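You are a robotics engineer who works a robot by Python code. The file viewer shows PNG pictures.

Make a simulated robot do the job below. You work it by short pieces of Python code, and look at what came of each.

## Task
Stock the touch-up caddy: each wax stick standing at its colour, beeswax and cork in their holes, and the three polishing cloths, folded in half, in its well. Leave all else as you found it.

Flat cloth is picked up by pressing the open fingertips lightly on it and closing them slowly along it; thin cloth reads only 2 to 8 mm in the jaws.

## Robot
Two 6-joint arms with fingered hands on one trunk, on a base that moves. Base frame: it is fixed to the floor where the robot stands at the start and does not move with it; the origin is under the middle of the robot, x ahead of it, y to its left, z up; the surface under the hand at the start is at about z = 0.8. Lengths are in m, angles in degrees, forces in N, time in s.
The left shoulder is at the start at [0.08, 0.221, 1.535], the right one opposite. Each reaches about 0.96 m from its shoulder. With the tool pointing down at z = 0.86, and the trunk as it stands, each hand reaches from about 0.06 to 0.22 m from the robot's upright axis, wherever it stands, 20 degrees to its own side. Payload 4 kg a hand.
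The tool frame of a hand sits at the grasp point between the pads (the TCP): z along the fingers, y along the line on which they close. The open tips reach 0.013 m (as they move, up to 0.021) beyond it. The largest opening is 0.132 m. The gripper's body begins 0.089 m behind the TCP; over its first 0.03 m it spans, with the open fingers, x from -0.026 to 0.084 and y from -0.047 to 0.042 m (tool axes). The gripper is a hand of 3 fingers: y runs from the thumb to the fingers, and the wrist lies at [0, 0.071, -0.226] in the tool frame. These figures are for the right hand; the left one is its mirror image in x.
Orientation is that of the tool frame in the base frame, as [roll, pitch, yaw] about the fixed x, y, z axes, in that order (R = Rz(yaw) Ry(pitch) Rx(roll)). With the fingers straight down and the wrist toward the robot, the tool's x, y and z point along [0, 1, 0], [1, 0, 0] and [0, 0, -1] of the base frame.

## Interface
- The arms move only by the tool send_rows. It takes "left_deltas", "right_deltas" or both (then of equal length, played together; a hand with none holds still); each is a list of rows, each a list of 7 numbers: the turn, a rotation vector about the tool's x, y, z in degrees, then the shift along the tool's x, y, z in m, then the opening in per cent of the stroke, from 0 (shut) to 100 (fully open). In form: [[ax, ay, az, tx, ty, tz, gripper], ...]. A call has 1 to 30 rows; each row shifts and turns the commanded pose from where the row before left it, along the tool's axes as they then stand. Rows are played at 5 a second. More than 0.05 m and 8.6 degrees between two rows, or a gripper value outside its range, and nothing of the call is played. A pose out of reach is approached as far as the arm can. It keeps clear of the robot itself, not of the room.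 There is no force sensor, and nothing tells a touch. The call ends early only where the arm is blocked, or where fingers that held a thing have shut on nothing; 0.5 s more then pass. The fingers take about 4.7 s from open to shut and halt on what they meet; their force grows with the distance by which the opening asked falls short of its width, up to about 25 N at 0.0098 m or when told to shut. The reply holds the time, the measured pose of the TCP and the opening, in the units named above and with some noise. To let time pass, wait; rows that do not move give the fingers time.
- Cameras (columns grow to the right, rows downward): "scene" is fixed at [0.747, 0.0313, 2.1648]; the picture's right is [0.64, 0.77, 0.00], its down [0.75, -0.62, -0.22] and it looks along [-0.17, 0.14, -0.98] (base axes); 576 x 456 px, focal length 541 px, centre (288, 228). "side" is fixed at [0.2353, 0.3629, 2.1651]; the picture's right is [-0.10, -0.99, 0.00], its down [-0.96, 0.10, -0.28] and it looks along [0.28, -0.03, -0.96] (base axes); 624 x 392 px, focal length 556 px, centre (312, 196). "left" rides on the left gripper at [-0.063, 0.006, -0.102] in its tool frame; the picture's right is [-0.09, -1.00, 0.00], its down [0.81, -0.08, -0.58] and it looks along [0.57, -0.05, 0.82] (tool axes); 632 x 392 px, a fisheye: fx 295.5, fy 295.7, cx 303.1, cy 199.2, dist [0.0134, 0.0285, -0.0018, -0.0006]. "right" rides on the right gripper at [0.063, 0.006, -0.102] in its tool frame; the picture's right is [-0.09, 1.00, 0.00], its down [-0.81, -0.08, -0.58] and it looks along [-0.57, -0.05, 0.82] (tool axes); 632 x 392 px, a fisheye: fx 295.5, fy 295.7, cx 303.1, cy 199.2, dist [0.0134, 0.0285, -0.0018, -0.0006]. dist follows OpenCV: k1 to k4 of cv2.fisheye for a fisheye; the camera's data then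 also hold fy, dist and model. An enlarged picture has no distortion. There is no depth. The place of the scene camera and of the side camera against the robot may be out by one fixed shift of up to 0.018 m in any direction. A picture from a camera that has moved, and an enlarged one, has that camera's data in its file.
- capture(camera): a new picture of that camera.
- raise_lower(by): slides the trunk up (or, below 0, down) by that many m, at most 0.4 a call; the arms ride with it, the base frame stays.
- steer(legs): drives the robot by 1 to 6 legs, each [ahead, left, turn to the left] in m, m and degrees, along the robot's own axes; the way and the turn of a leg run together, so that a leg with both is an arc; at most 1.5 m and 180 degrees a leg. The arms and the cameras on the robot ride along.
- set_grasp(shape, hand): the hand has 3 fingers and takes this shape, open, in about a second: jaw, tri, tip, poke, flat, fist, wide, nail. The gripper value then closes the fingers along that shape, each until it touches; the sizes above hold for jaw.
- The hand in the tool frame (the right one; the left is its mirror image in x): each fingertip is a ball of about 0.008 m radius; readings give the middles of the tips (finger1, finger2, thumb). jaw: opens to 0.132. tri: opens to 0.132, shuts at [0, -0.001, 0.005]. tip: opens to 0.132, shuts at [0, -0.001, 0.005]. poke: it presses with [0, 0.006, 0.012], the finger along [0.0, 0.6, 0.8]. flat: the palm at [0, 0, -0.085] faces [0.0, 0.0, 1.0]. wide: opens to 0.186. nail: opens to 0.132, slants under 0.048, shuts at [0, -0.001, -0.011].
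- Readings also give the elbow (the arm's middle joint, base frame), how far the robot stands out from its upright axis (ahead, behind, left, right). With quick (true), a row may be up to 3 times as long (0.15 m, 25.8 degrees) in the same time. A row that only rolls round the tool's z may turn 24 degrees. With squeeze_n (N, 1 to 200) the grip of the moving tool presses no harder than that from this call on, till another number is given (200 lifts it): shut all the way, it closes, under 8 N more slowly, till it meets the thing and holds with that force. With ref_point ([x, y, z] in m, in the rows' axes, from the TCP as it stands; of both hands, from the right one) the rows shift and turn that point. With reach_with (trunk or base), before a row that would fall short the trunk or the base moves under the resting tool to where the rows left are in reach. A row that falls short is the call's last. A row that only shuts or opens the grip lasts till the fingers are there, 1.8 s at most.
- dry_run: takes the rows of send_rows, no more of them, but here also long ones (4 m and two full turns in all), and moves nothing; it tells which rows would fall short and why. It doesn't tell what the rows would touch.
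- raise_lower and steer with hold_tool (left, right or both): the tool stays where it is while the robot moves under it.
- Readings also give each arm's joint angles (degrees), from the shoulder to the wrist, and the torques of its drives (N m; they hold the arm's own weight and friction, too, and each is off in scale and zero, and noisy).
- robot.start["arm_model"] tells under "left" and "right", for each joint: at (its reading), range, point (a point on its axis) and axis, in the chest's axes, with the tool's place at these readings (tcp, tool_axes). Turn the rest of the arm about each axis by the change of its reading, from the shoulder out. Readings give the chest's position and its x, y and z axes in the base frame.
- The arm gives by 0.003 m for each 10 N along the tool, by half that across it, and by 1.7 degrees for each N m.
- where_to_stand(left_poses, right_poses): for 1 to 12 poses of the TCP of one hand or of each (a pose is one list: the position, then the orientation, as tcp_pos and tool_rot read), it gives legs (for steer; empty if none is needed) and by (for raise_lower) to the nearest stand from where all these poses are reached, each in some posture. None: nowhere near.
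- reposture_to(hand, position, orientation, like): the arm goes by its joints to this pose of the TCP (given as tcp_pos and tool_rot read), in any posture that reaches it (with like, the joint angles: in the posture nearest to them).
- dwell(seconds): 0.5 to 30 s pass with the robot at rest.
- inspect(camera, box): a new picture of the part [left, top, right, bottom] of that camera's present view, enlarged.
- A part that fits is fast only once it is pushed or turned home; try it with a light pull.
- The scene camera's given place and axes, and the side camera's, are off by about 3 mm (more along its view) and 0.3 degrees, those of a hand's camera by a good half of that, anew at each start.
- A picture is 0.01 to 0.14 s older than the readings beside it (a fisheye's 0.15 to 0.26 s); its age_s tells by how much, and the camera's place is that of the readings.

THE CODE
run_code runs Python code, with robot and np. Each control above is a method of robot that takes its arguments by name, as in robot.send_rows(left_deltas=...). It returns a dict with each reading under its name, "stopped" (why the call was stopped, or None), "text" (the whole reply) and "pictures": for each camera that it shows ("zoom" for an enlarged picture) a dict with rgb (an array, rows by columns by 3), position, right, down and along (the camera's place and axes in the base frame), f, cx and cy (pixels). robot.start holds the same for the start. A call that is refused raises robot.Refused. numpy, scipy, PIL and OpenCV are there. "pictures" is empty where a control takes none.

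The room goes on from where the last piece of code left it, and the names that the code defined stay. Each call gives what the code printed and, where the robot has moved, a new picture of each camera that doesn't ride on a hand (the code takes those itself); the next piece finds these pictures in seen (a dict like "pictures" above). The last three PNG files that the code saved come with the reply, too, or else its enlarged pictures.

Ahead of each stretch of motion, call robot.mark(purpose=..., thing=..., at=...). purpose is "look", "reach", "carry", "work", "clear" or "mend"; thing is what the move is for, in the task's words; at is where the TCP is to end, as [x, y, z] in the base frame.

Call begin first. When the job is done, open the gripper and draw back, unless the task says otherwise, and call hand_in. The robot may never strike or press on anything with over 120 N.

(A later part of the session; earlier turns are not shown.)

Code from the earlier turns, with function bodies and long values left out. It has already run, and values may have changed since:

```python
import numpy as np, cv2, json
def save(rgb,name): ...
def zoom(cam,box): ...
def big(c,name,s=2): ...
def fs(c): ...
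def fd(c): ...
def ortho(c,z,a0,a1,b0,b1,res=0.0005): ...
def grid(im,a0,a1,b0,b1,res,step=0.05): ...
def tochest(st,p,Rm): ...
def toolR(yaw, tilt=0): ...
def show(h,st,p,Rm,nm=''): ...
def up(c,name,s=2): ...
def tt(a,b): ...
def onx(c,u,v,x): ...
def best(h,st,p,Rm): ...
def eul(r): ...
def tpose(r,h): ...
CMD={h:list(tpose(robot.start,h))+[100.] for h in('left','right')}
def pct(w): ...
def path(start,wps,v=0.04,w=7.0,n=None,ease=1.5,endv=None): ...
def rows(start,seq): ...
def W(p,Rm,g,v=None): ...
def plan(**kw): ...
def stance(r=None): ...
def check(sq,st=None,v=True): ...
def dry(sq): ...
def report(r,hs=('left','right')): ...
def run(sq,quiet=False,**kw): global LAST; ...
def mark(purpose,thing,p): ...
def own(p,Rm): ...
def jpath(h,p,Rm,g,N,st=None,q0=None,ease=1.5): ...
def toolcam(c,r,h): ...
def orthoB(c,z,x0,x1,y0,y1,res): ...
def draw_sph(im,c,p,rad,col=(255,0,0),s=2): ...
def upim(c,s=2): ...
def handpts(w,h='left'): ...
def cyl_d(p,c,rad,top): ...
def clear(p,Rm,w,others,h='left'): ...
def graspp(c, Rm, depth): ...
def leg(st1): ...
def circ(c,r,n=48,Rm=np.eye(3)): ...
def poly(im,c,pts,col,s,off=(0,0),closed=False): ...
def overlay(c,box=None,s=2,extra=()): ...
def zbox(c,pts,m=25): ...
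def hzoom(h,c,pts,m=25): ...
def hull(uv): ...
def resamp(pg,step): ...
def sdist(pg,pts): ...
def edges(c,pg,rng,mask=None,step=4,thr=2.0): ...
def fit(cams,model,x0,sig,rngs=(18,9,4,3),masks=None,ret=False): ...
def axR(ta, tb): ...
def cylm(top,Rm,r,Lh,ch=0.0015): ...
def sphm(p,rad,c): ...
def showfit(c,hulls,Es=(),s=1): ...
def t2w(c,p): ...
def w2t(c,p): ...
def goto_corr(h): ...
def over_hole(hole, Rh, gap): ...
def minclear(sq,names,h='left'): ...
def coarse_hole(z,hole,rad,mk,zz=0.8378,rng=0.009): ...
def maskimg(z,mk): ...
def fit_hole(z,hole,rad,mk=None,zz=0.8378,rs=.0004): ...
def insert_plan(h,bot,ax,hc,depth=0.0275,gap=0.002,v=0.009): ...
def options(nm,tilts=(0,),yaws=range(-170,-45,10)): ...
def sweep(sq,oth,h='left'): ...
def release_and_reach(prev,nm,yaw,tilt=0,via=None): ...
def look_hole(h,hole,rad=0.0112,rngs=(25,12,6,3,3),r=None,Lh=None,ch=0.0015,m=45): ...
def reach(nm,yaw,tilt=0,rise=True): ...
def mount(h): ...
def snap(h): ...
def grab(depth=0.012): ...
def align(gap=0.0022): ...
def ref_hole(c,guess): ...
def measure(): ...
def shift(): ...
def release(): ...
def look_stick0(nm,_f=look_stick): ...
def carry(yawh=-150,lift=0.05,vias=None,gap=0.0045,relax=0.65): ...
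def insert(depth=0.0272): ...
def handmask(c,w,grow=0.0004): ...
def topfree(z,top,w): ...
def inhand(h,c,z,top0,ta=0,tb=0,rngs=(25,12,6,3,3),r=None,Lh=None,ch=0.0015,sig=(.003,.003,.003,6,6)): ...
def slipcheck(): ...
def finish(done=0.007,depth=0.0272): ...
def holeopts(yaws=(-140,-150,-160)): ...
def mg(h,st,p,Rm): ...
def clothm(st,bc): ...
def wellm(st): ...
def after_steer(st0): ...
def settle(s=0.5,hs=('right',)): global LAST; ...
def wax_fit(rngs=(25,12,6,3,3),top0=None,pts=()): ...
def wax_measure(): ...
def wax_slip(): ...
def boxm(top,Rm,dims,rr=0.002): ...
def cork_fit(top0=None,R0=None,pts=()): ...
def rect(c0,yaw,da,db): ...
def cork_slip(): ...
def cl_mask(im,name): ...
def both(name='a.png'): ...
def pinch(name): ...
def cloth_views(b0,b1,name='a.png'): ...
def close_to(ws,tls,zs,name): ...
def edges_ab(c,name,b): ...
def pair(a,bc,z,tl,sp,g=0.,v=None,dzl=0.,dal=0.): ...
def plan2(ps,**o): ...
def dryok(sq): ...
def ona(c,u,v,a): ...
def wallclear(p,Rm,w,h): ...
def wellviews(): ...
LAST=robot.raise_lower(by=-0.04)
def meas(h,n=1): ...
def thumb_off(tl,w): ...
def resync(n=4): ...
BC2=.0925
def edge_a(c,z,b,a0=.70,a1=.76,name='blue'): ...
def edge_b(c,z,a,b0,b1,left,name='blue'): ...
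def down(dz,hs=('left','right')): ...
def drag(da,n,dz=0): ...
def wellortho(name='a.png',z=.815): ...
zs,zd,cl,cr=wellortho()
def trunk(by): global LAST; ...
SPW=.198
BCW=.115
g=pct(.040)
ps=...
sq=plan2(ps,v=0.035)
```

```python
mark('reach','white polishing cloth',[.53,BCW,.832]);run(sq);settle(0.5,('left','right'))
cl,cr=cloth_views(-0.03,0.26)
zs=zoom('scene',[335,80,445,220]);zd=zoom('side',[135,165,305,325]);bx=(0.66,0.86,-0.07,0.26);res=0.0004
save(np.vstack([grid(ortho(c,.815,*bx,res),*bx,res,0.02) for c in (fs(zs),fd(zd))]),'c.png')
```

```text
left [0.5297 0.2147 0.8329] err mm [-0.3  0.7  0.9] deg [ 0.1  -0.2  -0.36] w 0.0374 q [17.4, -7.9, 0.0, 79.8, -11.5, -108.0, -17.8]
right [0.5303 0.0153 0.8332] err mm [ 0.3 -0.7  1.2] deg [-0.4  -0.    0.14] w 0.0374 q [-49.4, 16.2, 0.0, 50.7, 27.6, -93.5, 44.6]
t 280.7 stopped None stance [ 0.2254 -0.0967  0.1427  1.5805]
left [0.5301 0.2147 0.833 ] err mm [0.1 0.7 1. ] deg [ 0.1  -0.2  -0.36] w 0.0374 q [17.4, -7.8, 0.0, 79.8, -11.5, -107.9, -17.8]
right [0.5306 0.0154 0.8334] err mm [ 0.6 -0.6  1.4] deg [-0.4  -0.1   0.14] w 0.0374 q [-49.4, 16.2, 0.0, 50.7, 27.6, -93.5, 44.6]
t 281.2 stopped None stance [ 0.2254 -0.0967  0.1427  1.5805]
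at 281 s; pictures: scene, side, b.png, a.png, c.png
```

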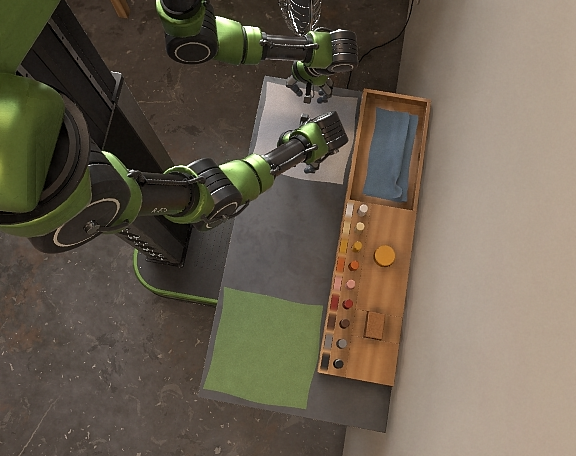

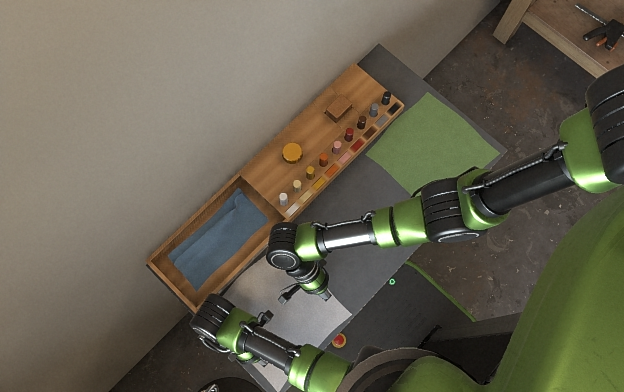

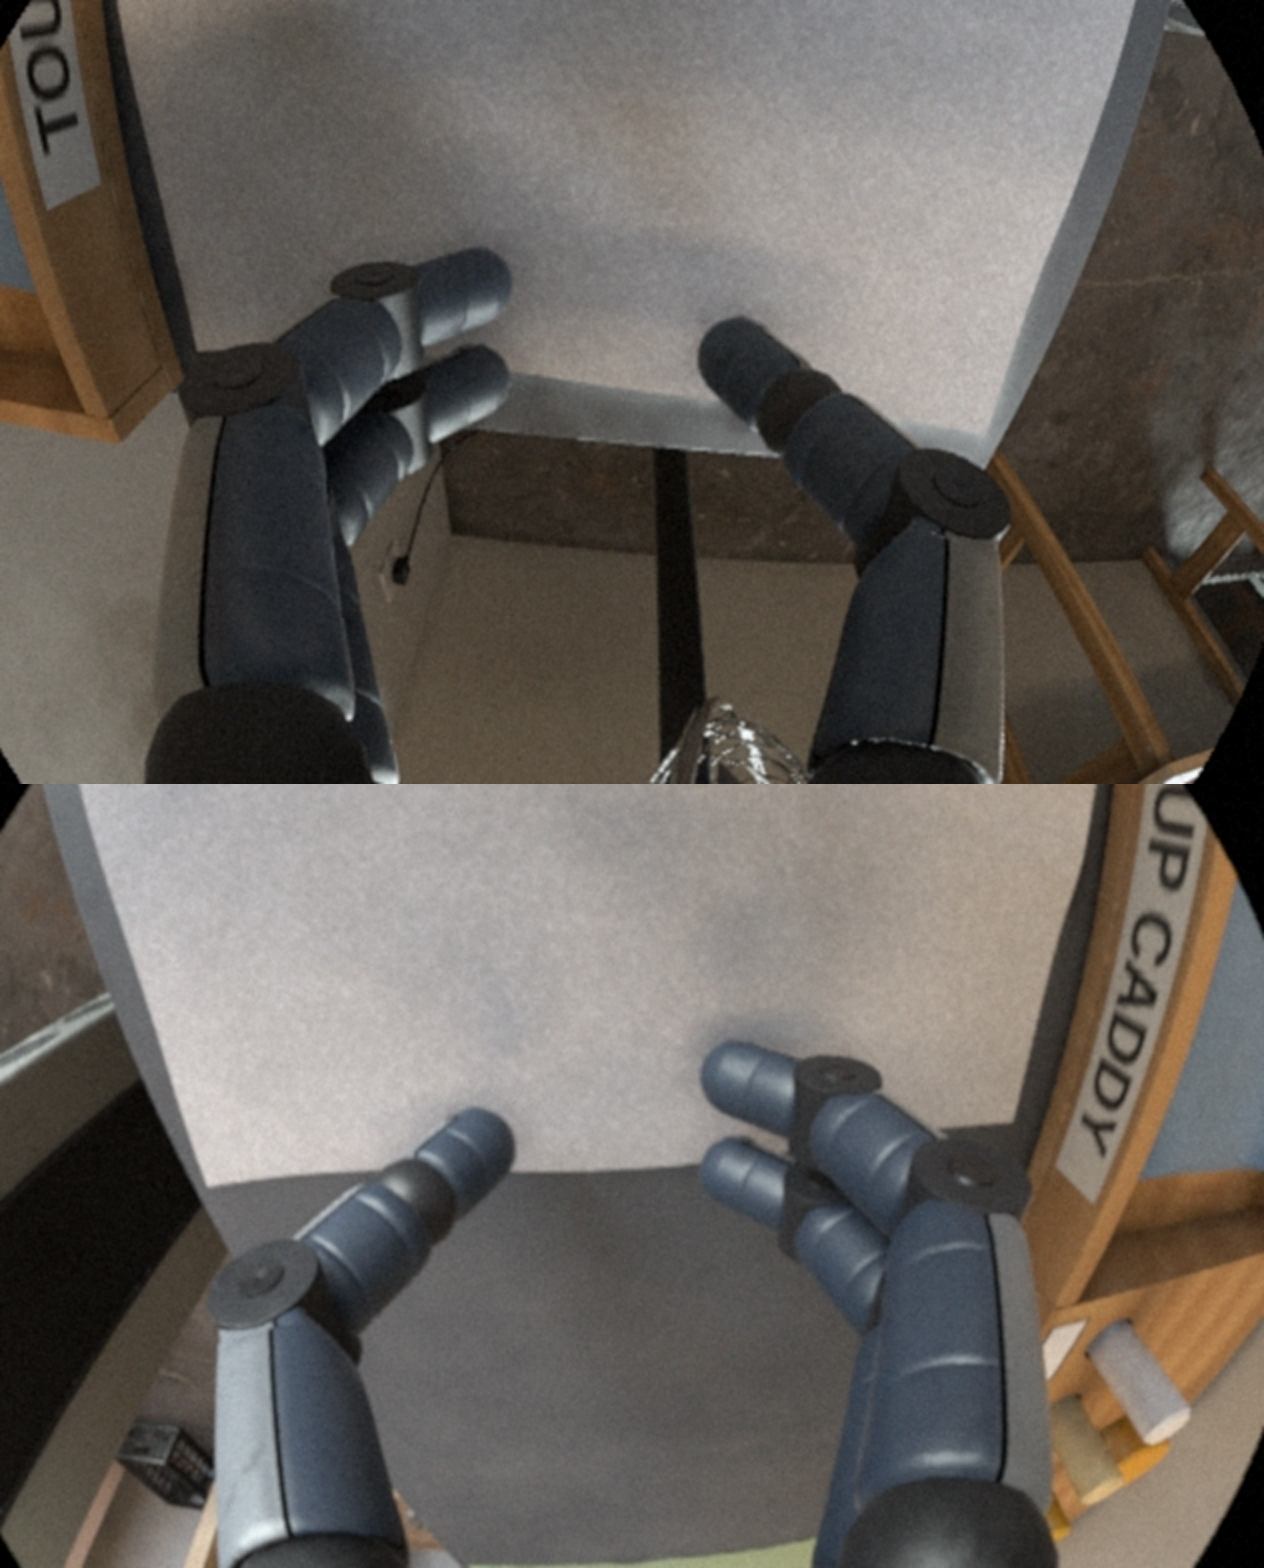

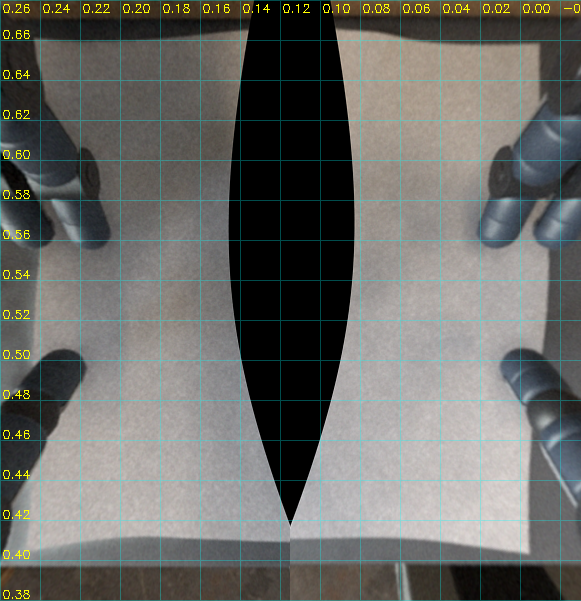

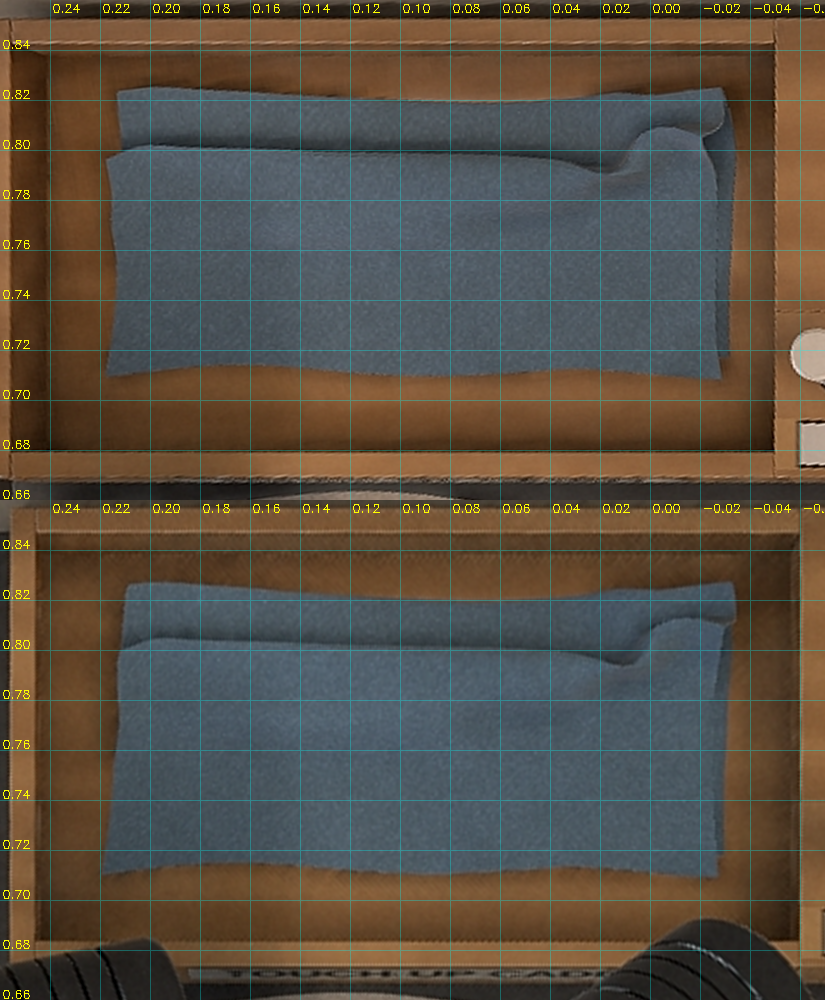

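```python
def edge_g(c,b,a0,a1,sgn,z=.8008):
    o=ortho(c,z,a0,a1,b-.005,b+.005,.0002).astype(float)
    p_=cv2.GaussianBlur(o.mean(1).astype(np.float32),(1,0),sigmaX=0.01,sigmaY=3).reshape(-1,3)
    d=np.linalg.norm(np.gradient(p_,axis=0),axis=1) if sgn==0 else sgn*np.gradient(p_.mean(1))
    return a1-.0002*np.argmax(d[3:-3])-.0006
def edges(cl,cr,bl,br,far=(.645,.664),near=(.400,.42)):
    o=[]
    for c,b in ((cl,bl),(cr,br)):
        f_,n_=edge_g(c,b,*far,1),edge_g(c,b,*near,-1);o.append((round(f_,4),round(n_,4),round((f_+n_)/2,4)))
    return o
for bl,br in((.214,.015),(.19,.04)): print(edges(cl,cr,bl,br))
resync()
sq=plan2([pair(.532,BCW,.819,1.5,SPW,g=g,dal=.001,v=.006),pair(.532,BCW,.8125,1.3,SPW,g=g,dal=.001,v=.003)]);check(sq);assert dryok(sq)
mark('reach','white polishing cloth',[.5325,BCW,.8125]);r=run(sq)
for h in CMD: print(r[h+'_fingertips'],r[h+'_joint torques'])
```

```text
[(np.float64(0.6592), np.float64(0.4102), np.float64(0.5347)), (np.float64(0.6574), np.float64(0.4064), np.float64(0.5319))]
[(np.float64(0.6598), np.float64(0.4124), np.float64(0.5361)), (np.float64(0.6582), np.float64(0.4098), np.float64(0.534))]
left 7 margins [7, 8, 9, 9, 10, 10, 10] end [  17.   -5.   72.  -11. -105.  -16.]
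right 7 margins [22, 23, 25, 25, 26, 27, 27] end [-49.  21.  39.  28. -88.  41.]
left [0.5337 0.2143 0.8149] err mm [0.7 0.3 2.4] deg [ 0.1   0.4  -0.16] w 0.0398 q [16.9, -4.9, 0.0, 73.3, -11.3, -105.8, -16.6]
right [0.5324 0.0156 0.8149] err mm [ 0.4 -0.4  2.4] deg [-0.3   0.3   0.14] w 0.0401 q [-48.7, 20.2, 0.0, 40.7, 28.1, -89.2, 41.2]
t 283.3 stopped None stance [ 0.2254 -0.0967  0.1427  1.5806]
[[-0.0117, 0.0287, 0.0057], [0.0118, 0.0279, 0.0052], [-0.0001, -0.0296, 0.0039]] [0.01, 4.26, 0.15, 4.65, 0.47, 0.06, -0.16]
[[0.0124, 0.0282, 0.0051], [-0.0116, 0.0272, 0.0052], [0.0003, -0.029, 0.0039]] [-0.6, 11.58, 1.32, 4.45, -0.26, 0.44, -0.15]
at 283 s; pictures: scene, side
```

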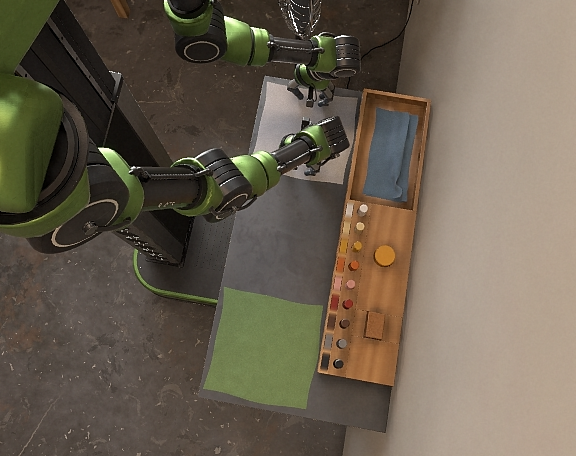

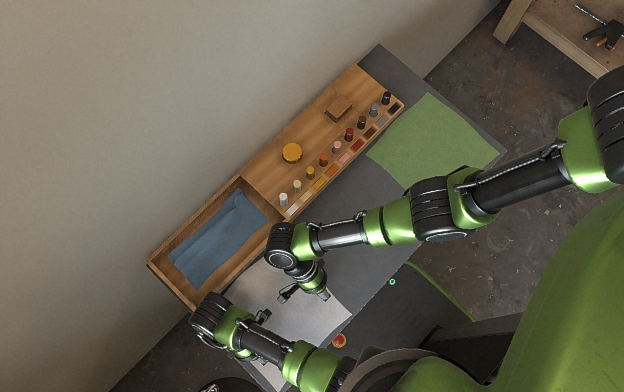

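```python
close_to([.0365,.033,.0295,.026],[1.8,2.0,2.1,2.2],[.8123,.8121,.812,.8119],'white');settle(0.5,())
cl,cr=cloth_views(-0.03,0.26)
for bl,br in((.214,.015),(.19,.04)): print(edges(cl,cr,bl,br,far=(.635,.664),near=(.402,.43)))
```

```text
time_s: 285.1
left_tcp_pos: [0.2709, 0.5099, 0.8158]
left_tool_rot: [177.8, -0.2, 130.1]
left_gripper_width: 0.0258
left_shape: jaw
left_fingertips: [[-0.0121, 0.0223, 0.0053], [0.0119, 0.0217, 0.005], [0.0, -0.0214, 0.004]]
left_joint angles: [17.1, -5.8, 0.0, 74.6, -11.1, -104.9, -16.6]
left_joint torques: [0.98, 2.27, 0.24, 3.06, -0.43, -1.0, 0.0]
left_elbow: [0.153, 0.29, 1.204]
right_tcp_pos: [0.3965, 0.3585, 0.8157]
right_tool_rot: [178.0, 0.1, 130.4]
right_gripper_width: 0.0258
right_shape: jaw
right_fingertips: [[0.0119, 0.0238, 0.0059], [-0.0131, 0.0246, 0.0067], [-0.0003, -0.0216, 0.0043]]
right_joint angles: [-49.2, 19.5, 0.0, 42.3, 27.6, -88.9, 41.8]
right_joint torques: [-1.1, 11.52, 0.91, 3.13, 0.58, -0.57, -0.24]
right_elbow: [0.441, 0.1151, 1.24]
left joints allow a turn about the tool's z of: [140.0, -190.0]
right joints allow a turn about the tool's z of: [120.0, -230.0]
trunk travel left (down, up): [-0.833, 0.007]
robot x, y, heading: [0.2346, 0.0718, 40.4]
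stands out: [0.44, 0.29, 0.36, 0.32]
chest position: [0.2371, 0.0726, 1.5805]
chest axes: [[0.7621, 0.6475, -0.0018], [-0.6475, 0.7621, -0.0004], [0.0012, 0.0015, 1.0]]
stopped in row 4 (right hand): the held thing left the tool; the commanded pose is now the measured one
left [0.5362 0.2141 0.8158] err mm [3.2 0.1 3.9] deg [ 0.2  -0.   -0.16] w 0.0258 q [17.1, -5.8, 0.0, 74.6, -11.1, -104.9, -16.6]
right [0.5343 0.0174 0.8157] err mm [2.3 1.4 3.8] deg [-0.1   0.2   0.14] w 0.0258 q [-49.2, 19.5, 0.0, 42.3, 27.6, -88.9, 41.8]
t 285.1 stopped stopped in row 4 (right hand): the held thing left the tool; the commanded pose is now the measured one stance [ 0.2254 -0.0968  0.1427  1.5805]
Traceback (most recent call last):
  File "code103", line 1, in <module>
    close_to([.0365,.033,.0295,.026],[1.8,2.0,2.1,2.2],[.8123,.8121,.812,.8119],'white');settle(0.5,())
    ~~~~~~~~^^^^^^^^^^^^^^^^^^^^^^^^^^^^^^^^^^^^^^^^^^^^^^^^^^^^^^^^^^^^^^^^^^^^^^^^^^^^
  File "code76", line 4, in close_to
    mark('work',name+' polishing cloth',(sq['left'][-1][0]+sq['right'][-1][0])/2);run(sq)
                                                                                  ~~~^^^^
  File "code12", line 57, in run
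    if r['stopped']: print(r['text']);report(r,sq.keys());raise RuntimeError('stopped: '+str(r['stopped']))
                                                          ^^^^^^^^^^^^^^^^^^^^^^^^^^^^^^^^^^^^^^^^^^^^^^^^^
RuntimeError: stopped: stopped in row 4 (right hand): the held thing left the tool; the commanded pose is now the measured one
at 285 s; pictures: scene, side
```

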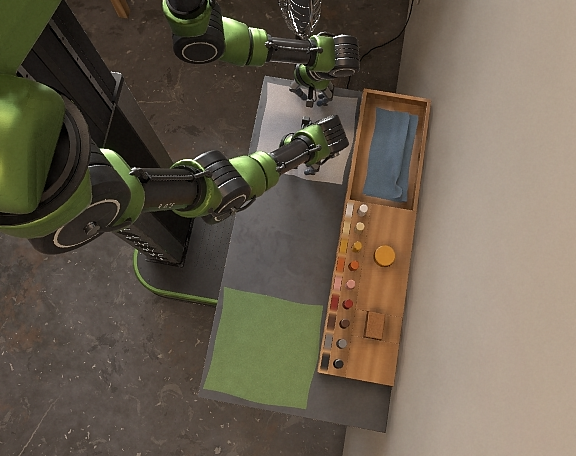

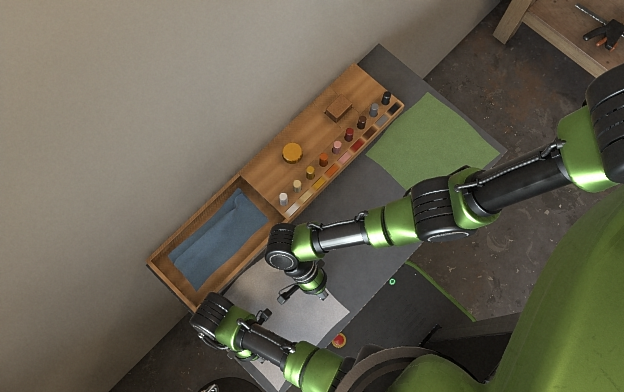

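```python
settle(0.5,('left','right'))
for h in CMD: print(LAST[h+'_fingertips'],LAST[h+'_joint torques'])
cl,cr=cloth_views(-0.03,0.26)
for bl,br in((.214,.015),(.19,.04)): print(np.array(edges(cl,cr,bl,br,far=(.635,.664),near=(.402,.43))))
```

```text
left [0.5359 0.2144 0.816 ] err mm [2.9 0.4 4.1] deg [ 0.2  -0.   -0.16] w 0.0272 q [17.1, -5.8, 0.0, 74.7, -11.1, -104.9, -16.6]
right [0.5344 0.0179 0.8159] err mm [2.4 1.9 4. ] deg [-0.1   0.3   0.14] w 0.0269 q [-49.1, 19.6, 0.0, 42.2, 27.7, -88.9, 41.8]
t 285.7 stopped None stance [ 0.2254 -0.0967  0.1427  1.5805]
[[-0.0119, 0.0212, 0.0043], [0.0121, 0.0209, 0.005], [0.0, -0.0229, 0.0045]] [0.62, 1.6, 0.18, 2.96, -0.26, -0.85, 0.0]
[[0.0116, 0.0207, 0.0049], [-0.0117, 0.0216, 0.0062], [-0.0002, -0.0236, 0.004]] [-1.95, 10.91, 0.68, 3.37, 0.54, -0.59, -0.14]
[[0.656  0.4118 0.5339]
 [0.6548 0.4116 0.5332]]
[[0.6568 0.4144 0.5356]
 [0.6556 0.4144 0.535 ]]
at 286 s; pictures: scene, side, b.png, a.png
```

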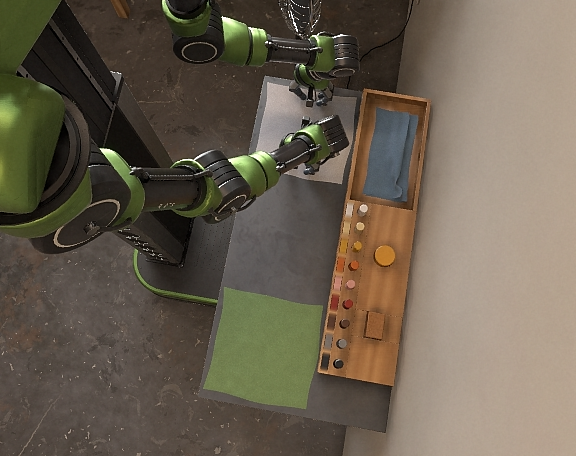

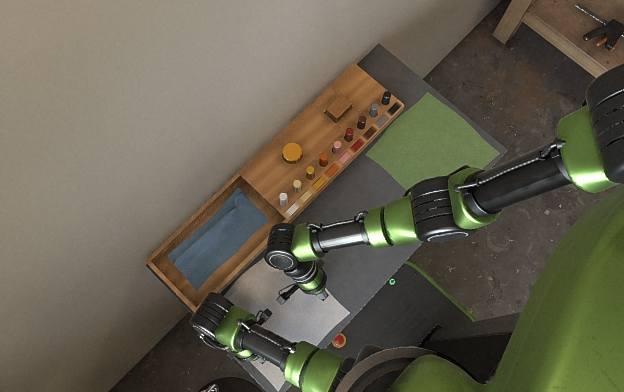

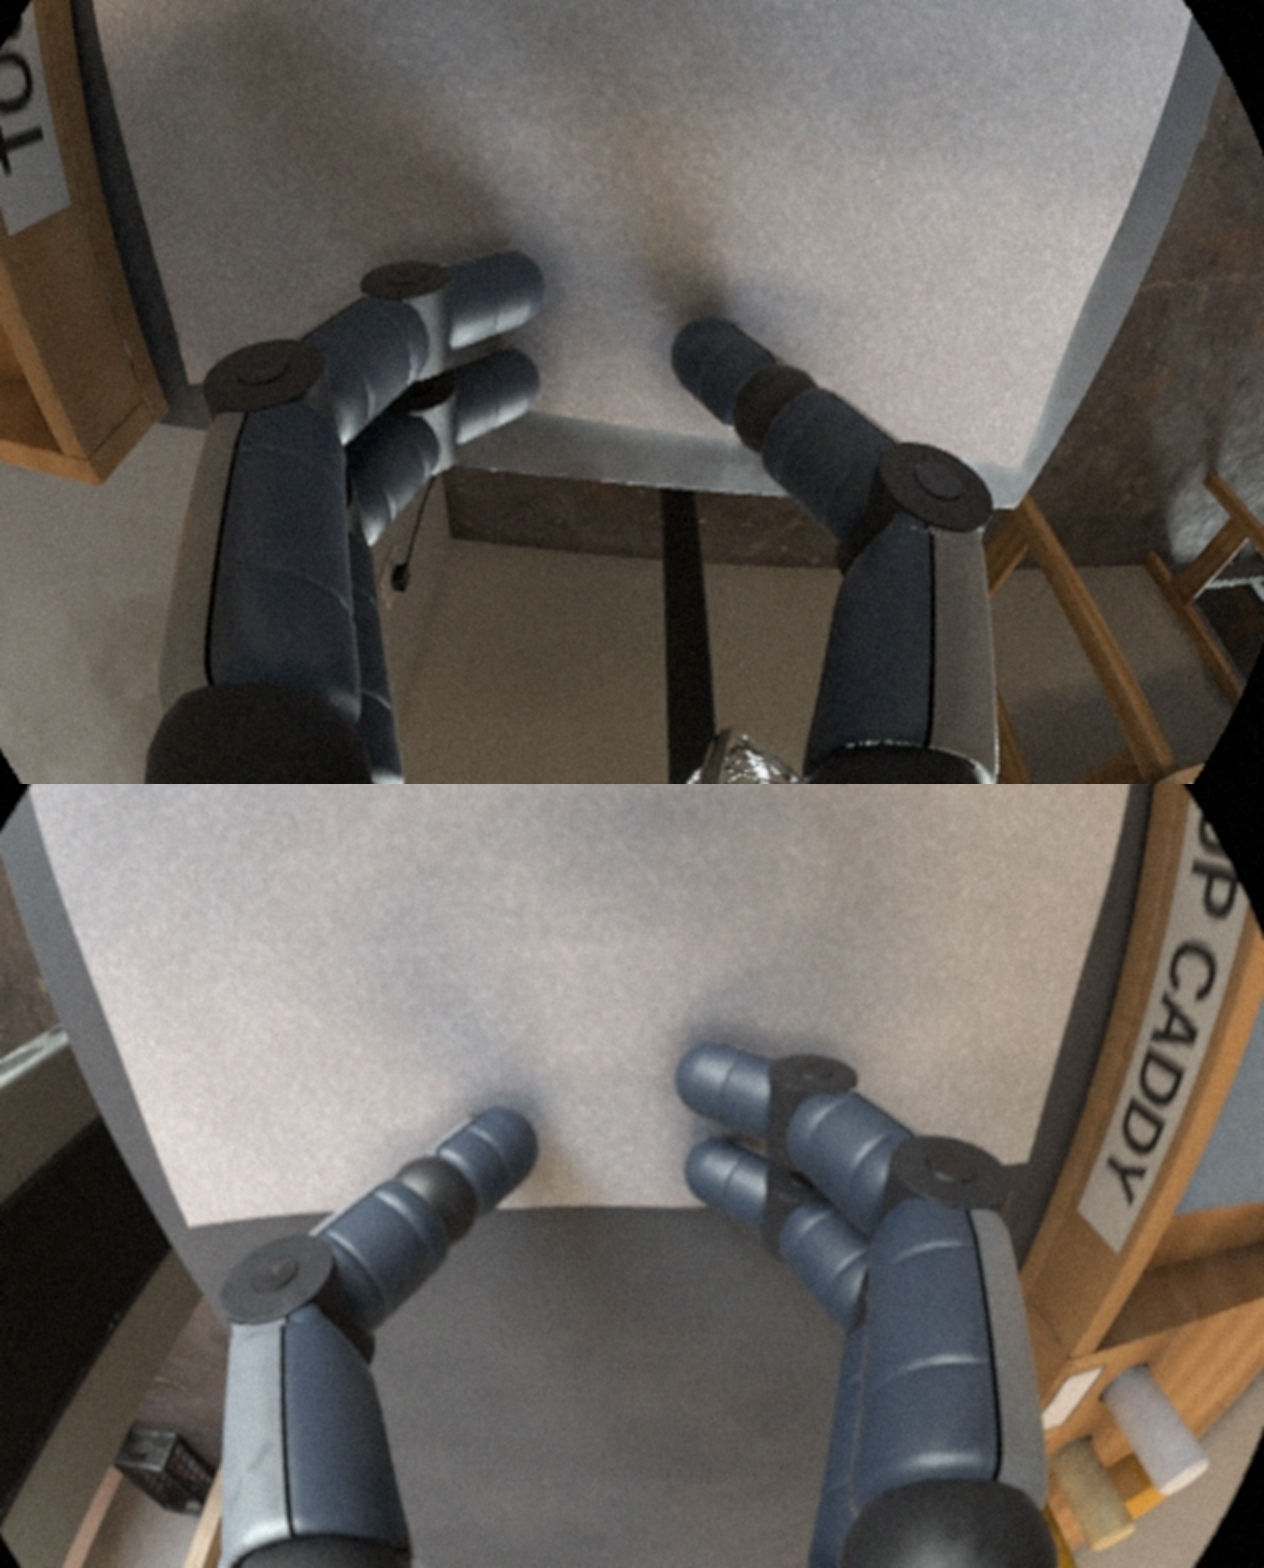

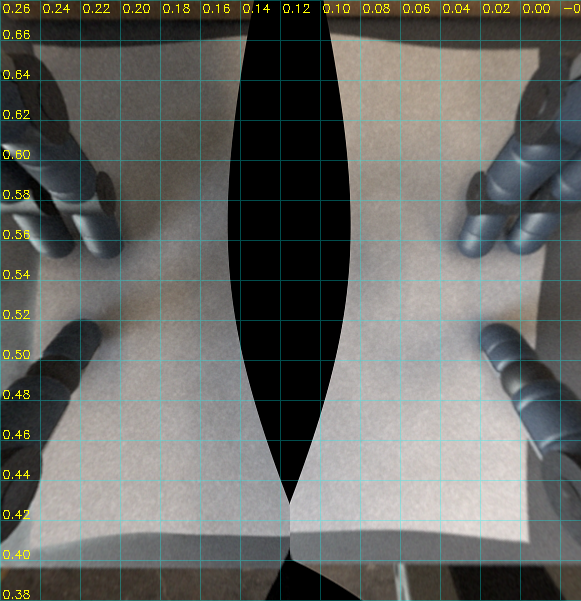

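```python
zl=zoom('left',[215,40,395,260]);zr=zoom('right',[215,40,395,260])
def enh(im):
    im=cv2.GaussianBlur(im.astype(np.uint8),(0,0),1.5).astype(float);lo,hi=np.percentile(im,[30,99.5]);return np.clip((im-lo)/(hi-lo)*255,0,255).astype(np.uint8)
save(np.hstack([enh(zl['rgb']),enh(zr['rgb'])]),'a.png')
zs=zoom('scene',[245,70,370,195]);zd=zoom('side',[215,235,365,392]);big(zs,'b.png');big(zd,'c.png')
```

```text
at 286 s; pictures: a.png, b.png, c.png
```

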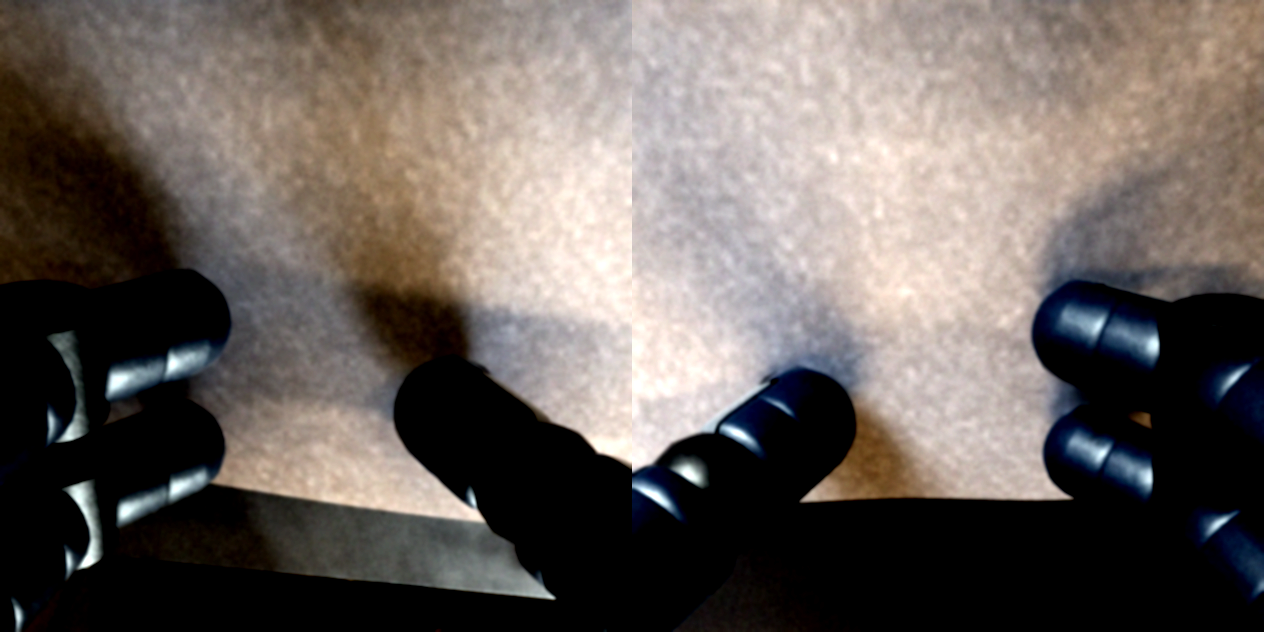

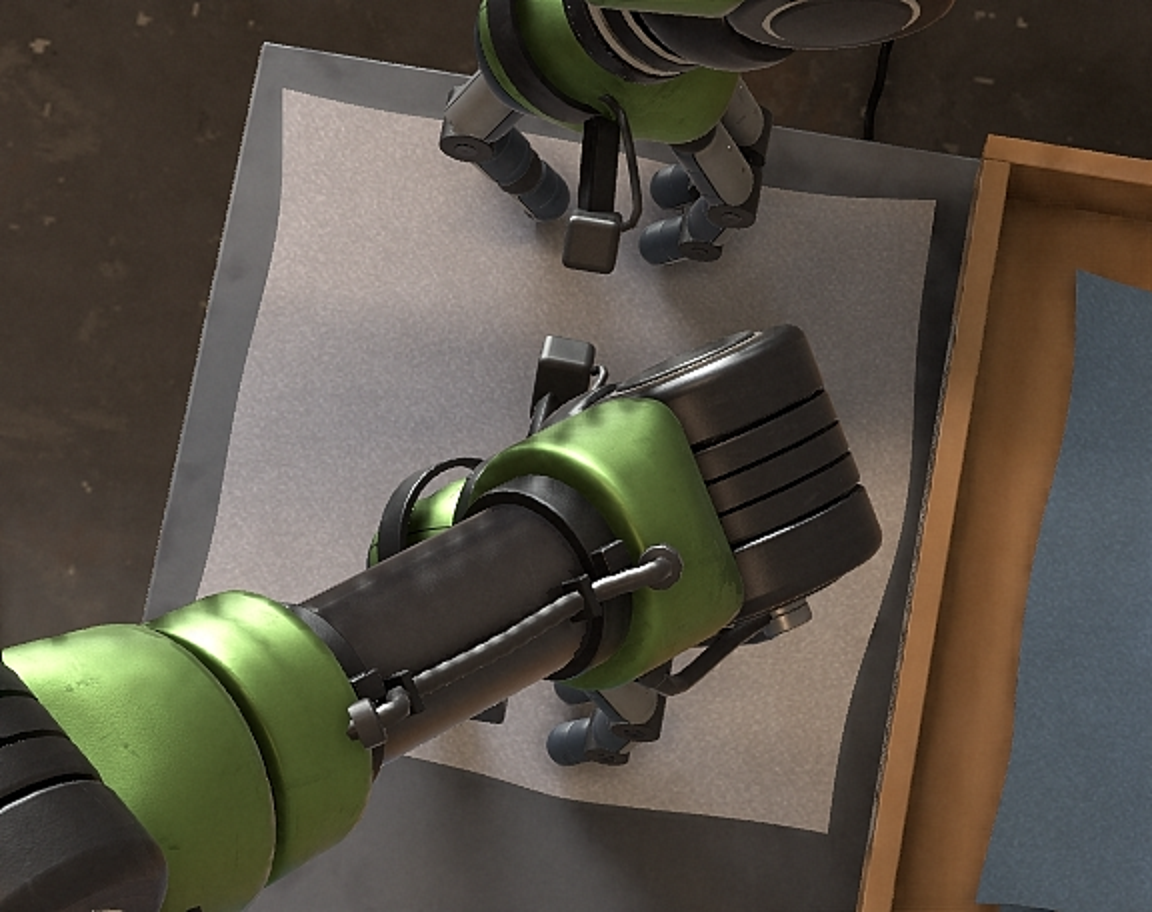

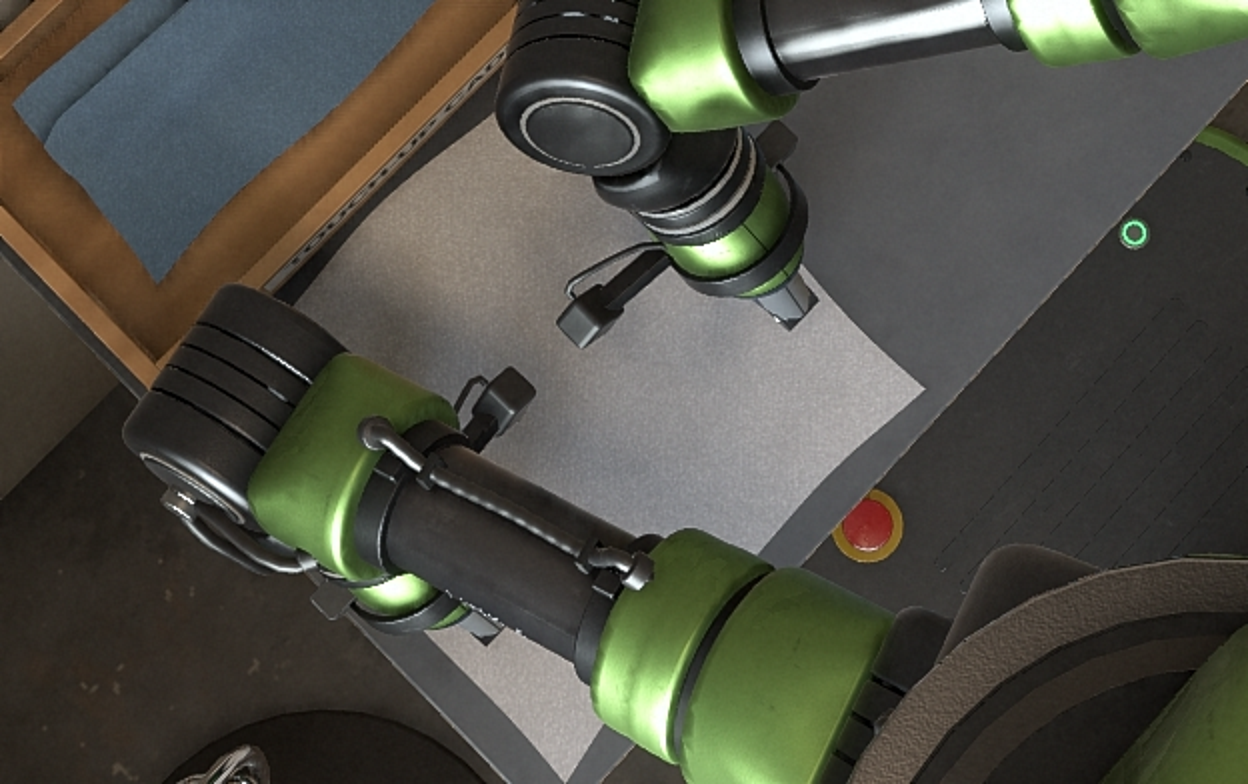

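```python
def fullsync(r=None):
    r=r or LAST
    for h in CMD:
        p,Rm=tpose(r,h);CMD[h][0]=np.array(p,float);CMD[h][1]=Rm
def close2(ws,tls,zs_,as_,name,bs=None):
    bs=bs or {h:CMD[h][0][1] for h in CMD}
    sq={h:[(np.array([as_[h],bs[h],z_]),toolR(0,t_),pct(w)) for w,t_,z_ in zip(ws,tls,zs_)] for h in('left','right')}
    mark('work',name+' polishing cloth',(sq['left'][-1][0]+sq['right'][-1][0])/2)
    try: run(sq)
    except RuntimeError as e: print('STOP',e);fullsync()
    for h in CMD: print(LAST[h+'_fingertips'],LAST[h+'_joint torques'])
fullsync()
close2([.026,.0225,.019,.0155],[2.5,2.7,2.8,2.9],[.812,.8118,.8117,.8116],{'left':.534,'right':.533},'white',{'left':.214,'right':.0165})
settle(0.5,())
cl,cr=cloth_views(-0.03,0.26)
for bl,br in((.214,.015),(.19,.04)): print(np.array(edges(cl,cr,bl,br,far=(.635,.664),near=(.402,.43))))
```

```text
left [0.5317 0.214  0.8124] err mm [-2.3 -0.   0.8] deg [-0.1   0.1  -0.16] w 0.0156 q [17.6, -6.2, 0.0, 74.4, -10.9, -103.8, -17.1]
right [0.5323 0.0168 0.8128] err mm [-0.7  0.3  1.2] deg [ 0.2  -0.5   0.14] w 0.0122 q [-49.6, 18.6, 0.0, 43.2, 27.1, -87.7, 42.0]
t 287.2 stopped None stance [ 0.2254 -0.0968  0.1427  1.5807]
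[[-0.0114, 0.0125, 0.0036], [0.0119, 0.0119, 0.0035], [-0.0001, -0.0114, 0.0002]] [-0.08, 3.4, 0.22, 3.82, 0.31, -0.02, -0.12]
[[0.012, 0.0075, 0.0028], [-0.0126, 0.0109, 0.0028], [0.0005, -0.0077, 0.0011]] [-1.64, 8.84, 1.16, 1.95, 0.22, -0.81, 0.06]
t 287.8 stopped None stance [ 0.2254 -0.0967  0.1427  1.5807]
[[0.6564 0.4096 0.533 ]
 [0.6516 0.423  0.5373]]
[[0.6568 0.4134 0.5351]
 [0.6528 0.4234 0.5381]]
at 288 s; pictures: scene, side, b.png, a.png
```

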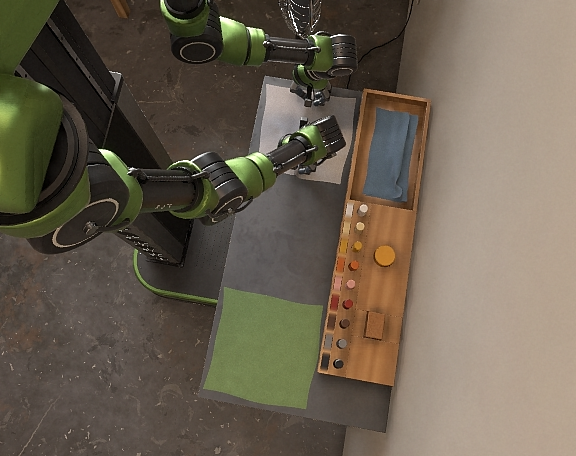

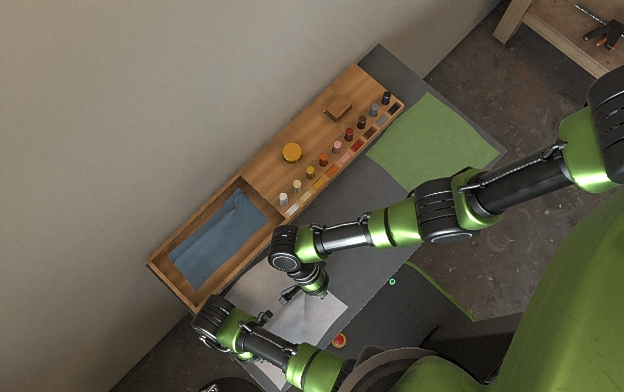

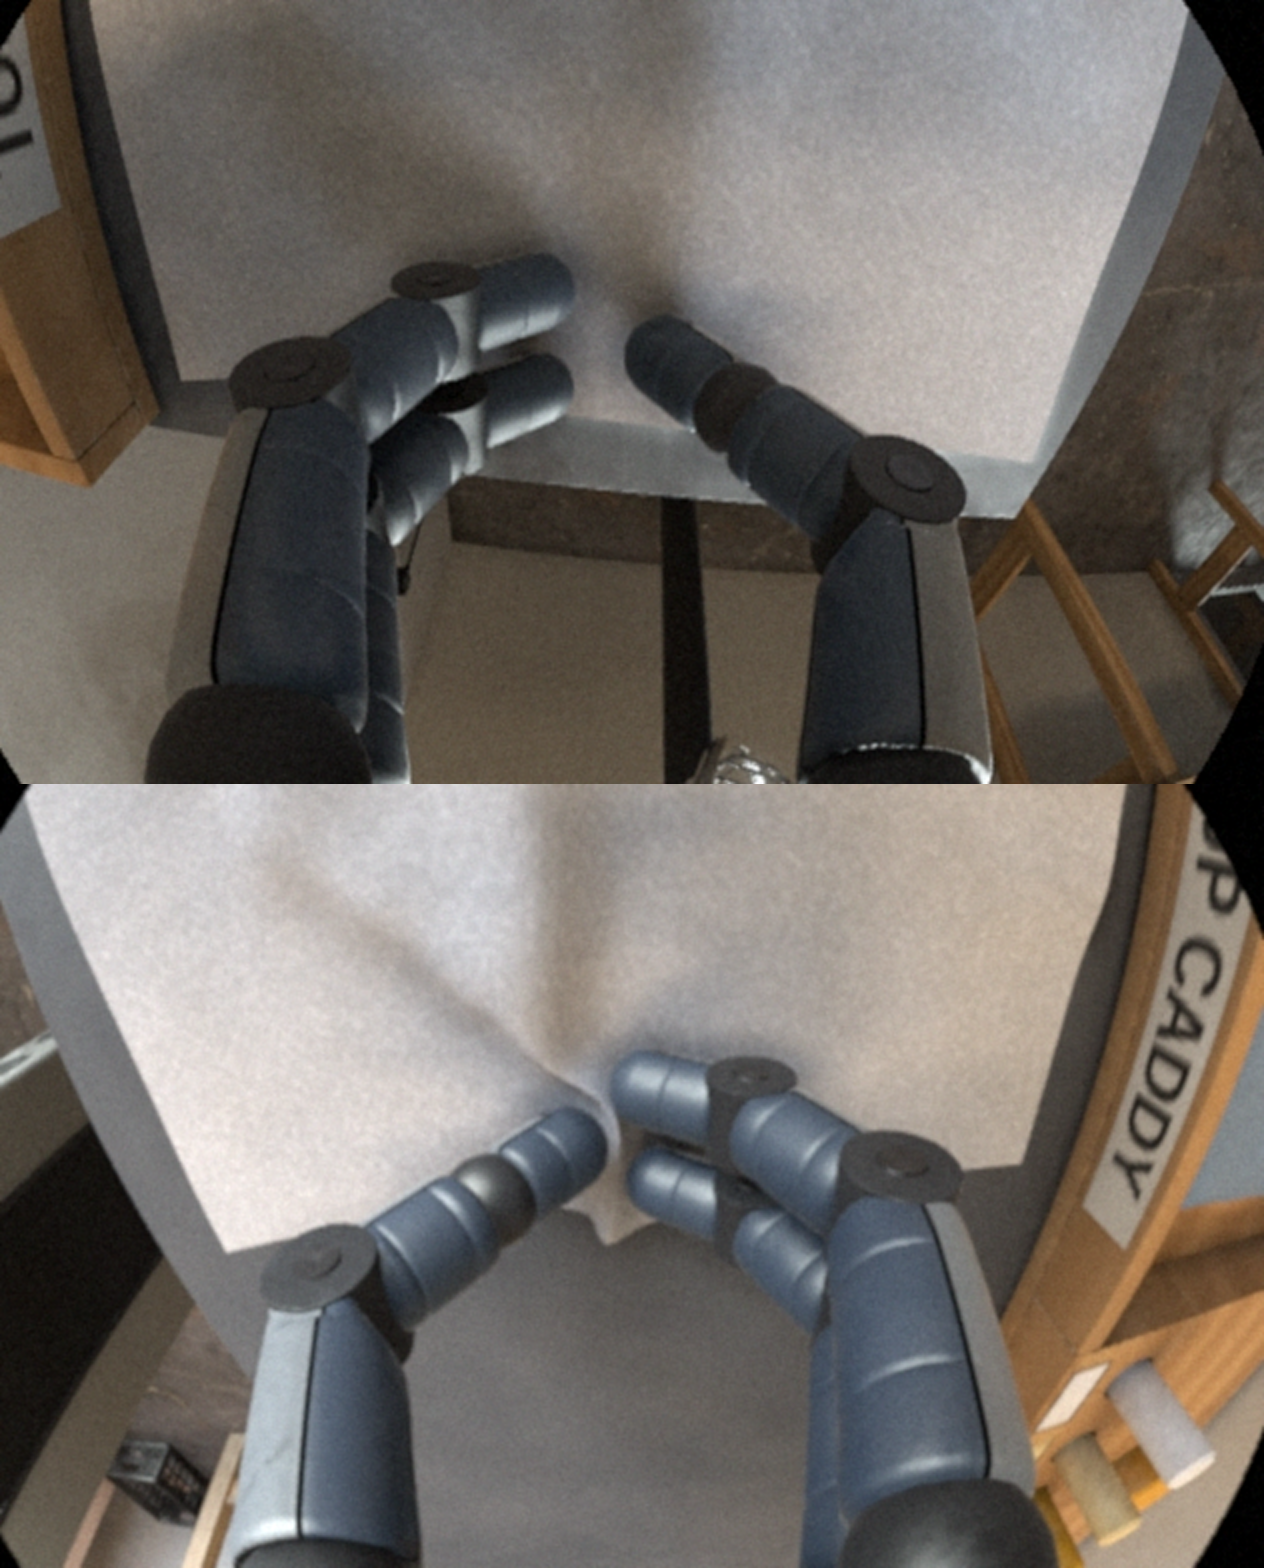

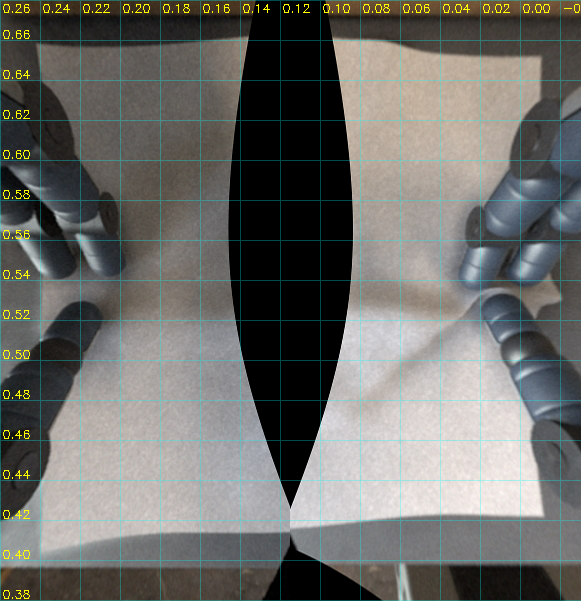

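```python
L=lambda a,b,z,tl,w,v=None:W([a,b,z],toolR(0,tl),pct(w) if w>0 else 0.,v)
sq=plan(left=[L(.534,.213,.8195,2.5,.018),L(.534,.211,.826,2,.034),L(.534,.210,.824,1.8,.050)],
        right=[L(.533,.0165,.8116,2.9,0),L(.533,.0165,.8116,2.9,0)],v=.006)
print(len(sq['left']))
n=len(sq['left'])
sq['right']=[(np.array([.533,.0165,z_]),toolR(0,2.9),g_) for z_,g_ in zip(np.interp(np.arange(n),[0,n-5,n-1],[.8116,.8116,.828]),np.interp(np.arange(n),[0,2],[pct(.011),0]))]
check(sq);assert dryok(sq)
mark('mend','white polishing cloth',[.534,.210,.824])
try: run(sq)
except RuntimeError as e: print('STOP',e);fullsync()
settle(0.5,('left','right'))
cl,cr=cloth_views(-0.03,0.26)
for bl,br in((.21,.015),(.19,.04)): print(np.array(edges(cl,cr,bl,br,far=(.62,.664),near=(.402,.45))))
```

```text
9
left 9 margins [11, 10, 9, 8, 8, 8, 8, 8, 8] end [  16.   -6.   76.  -11. -107.  -16.]
right 9 margins [28, 28, 28, 28, 28, 27, 26, 25, 24] end [-49.  17.  48.  27. -91.  43.]
left [0.5318 0.2101 0.8221] err mm [-2.2  0.1 -1.9] deg [ 0.1   0.2  -0.16] w 0.0496 q [16.4, -6.6, 0.0, 76.5, -10.8, -106.7, -16.3]
right [0.531  0.016  0.8267] err mm [-2.  -0.5 -1.3] deg [ 0.1  -0.1   0.04] w 0.0088 q [-49.6, 16.2, 0.0, 49.6, 27.3, -91.5, 43.9]
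t 290.2 stopped None stance [ 0.2254 -0.0967  0.1427  1.5805]
left [0.532  0.2101 0.822 ] err mm [-2.   0.1 -2. ] deg [ 0.1   0.2  -0.16] w 0.0496 q [16.4, -6.6, 0.0, 76.5, -10.8, -106.7, -16.3]
right [0.5311 0.0157 0.8262] err mm [-1.9 -0.8 -1.8] deg [ 0.1  -0.1   0.04] w 0.0088 q [-49.6, 16.3, 0.0, 49.4, 27.3, -91.4, 43.9]
t 290.8 stopped None stance [ 0.2254 -0.0967  0.1427  1.5805]
[[0.6384 0.405  0.5217]
 [0.6356 0.4326 0.5341]]
[[0.639  0.447  0.543 ]
 [0.6386 0.4308 0.5347]]
at 291 s; pictures: scene, side, b.png, a.png
```

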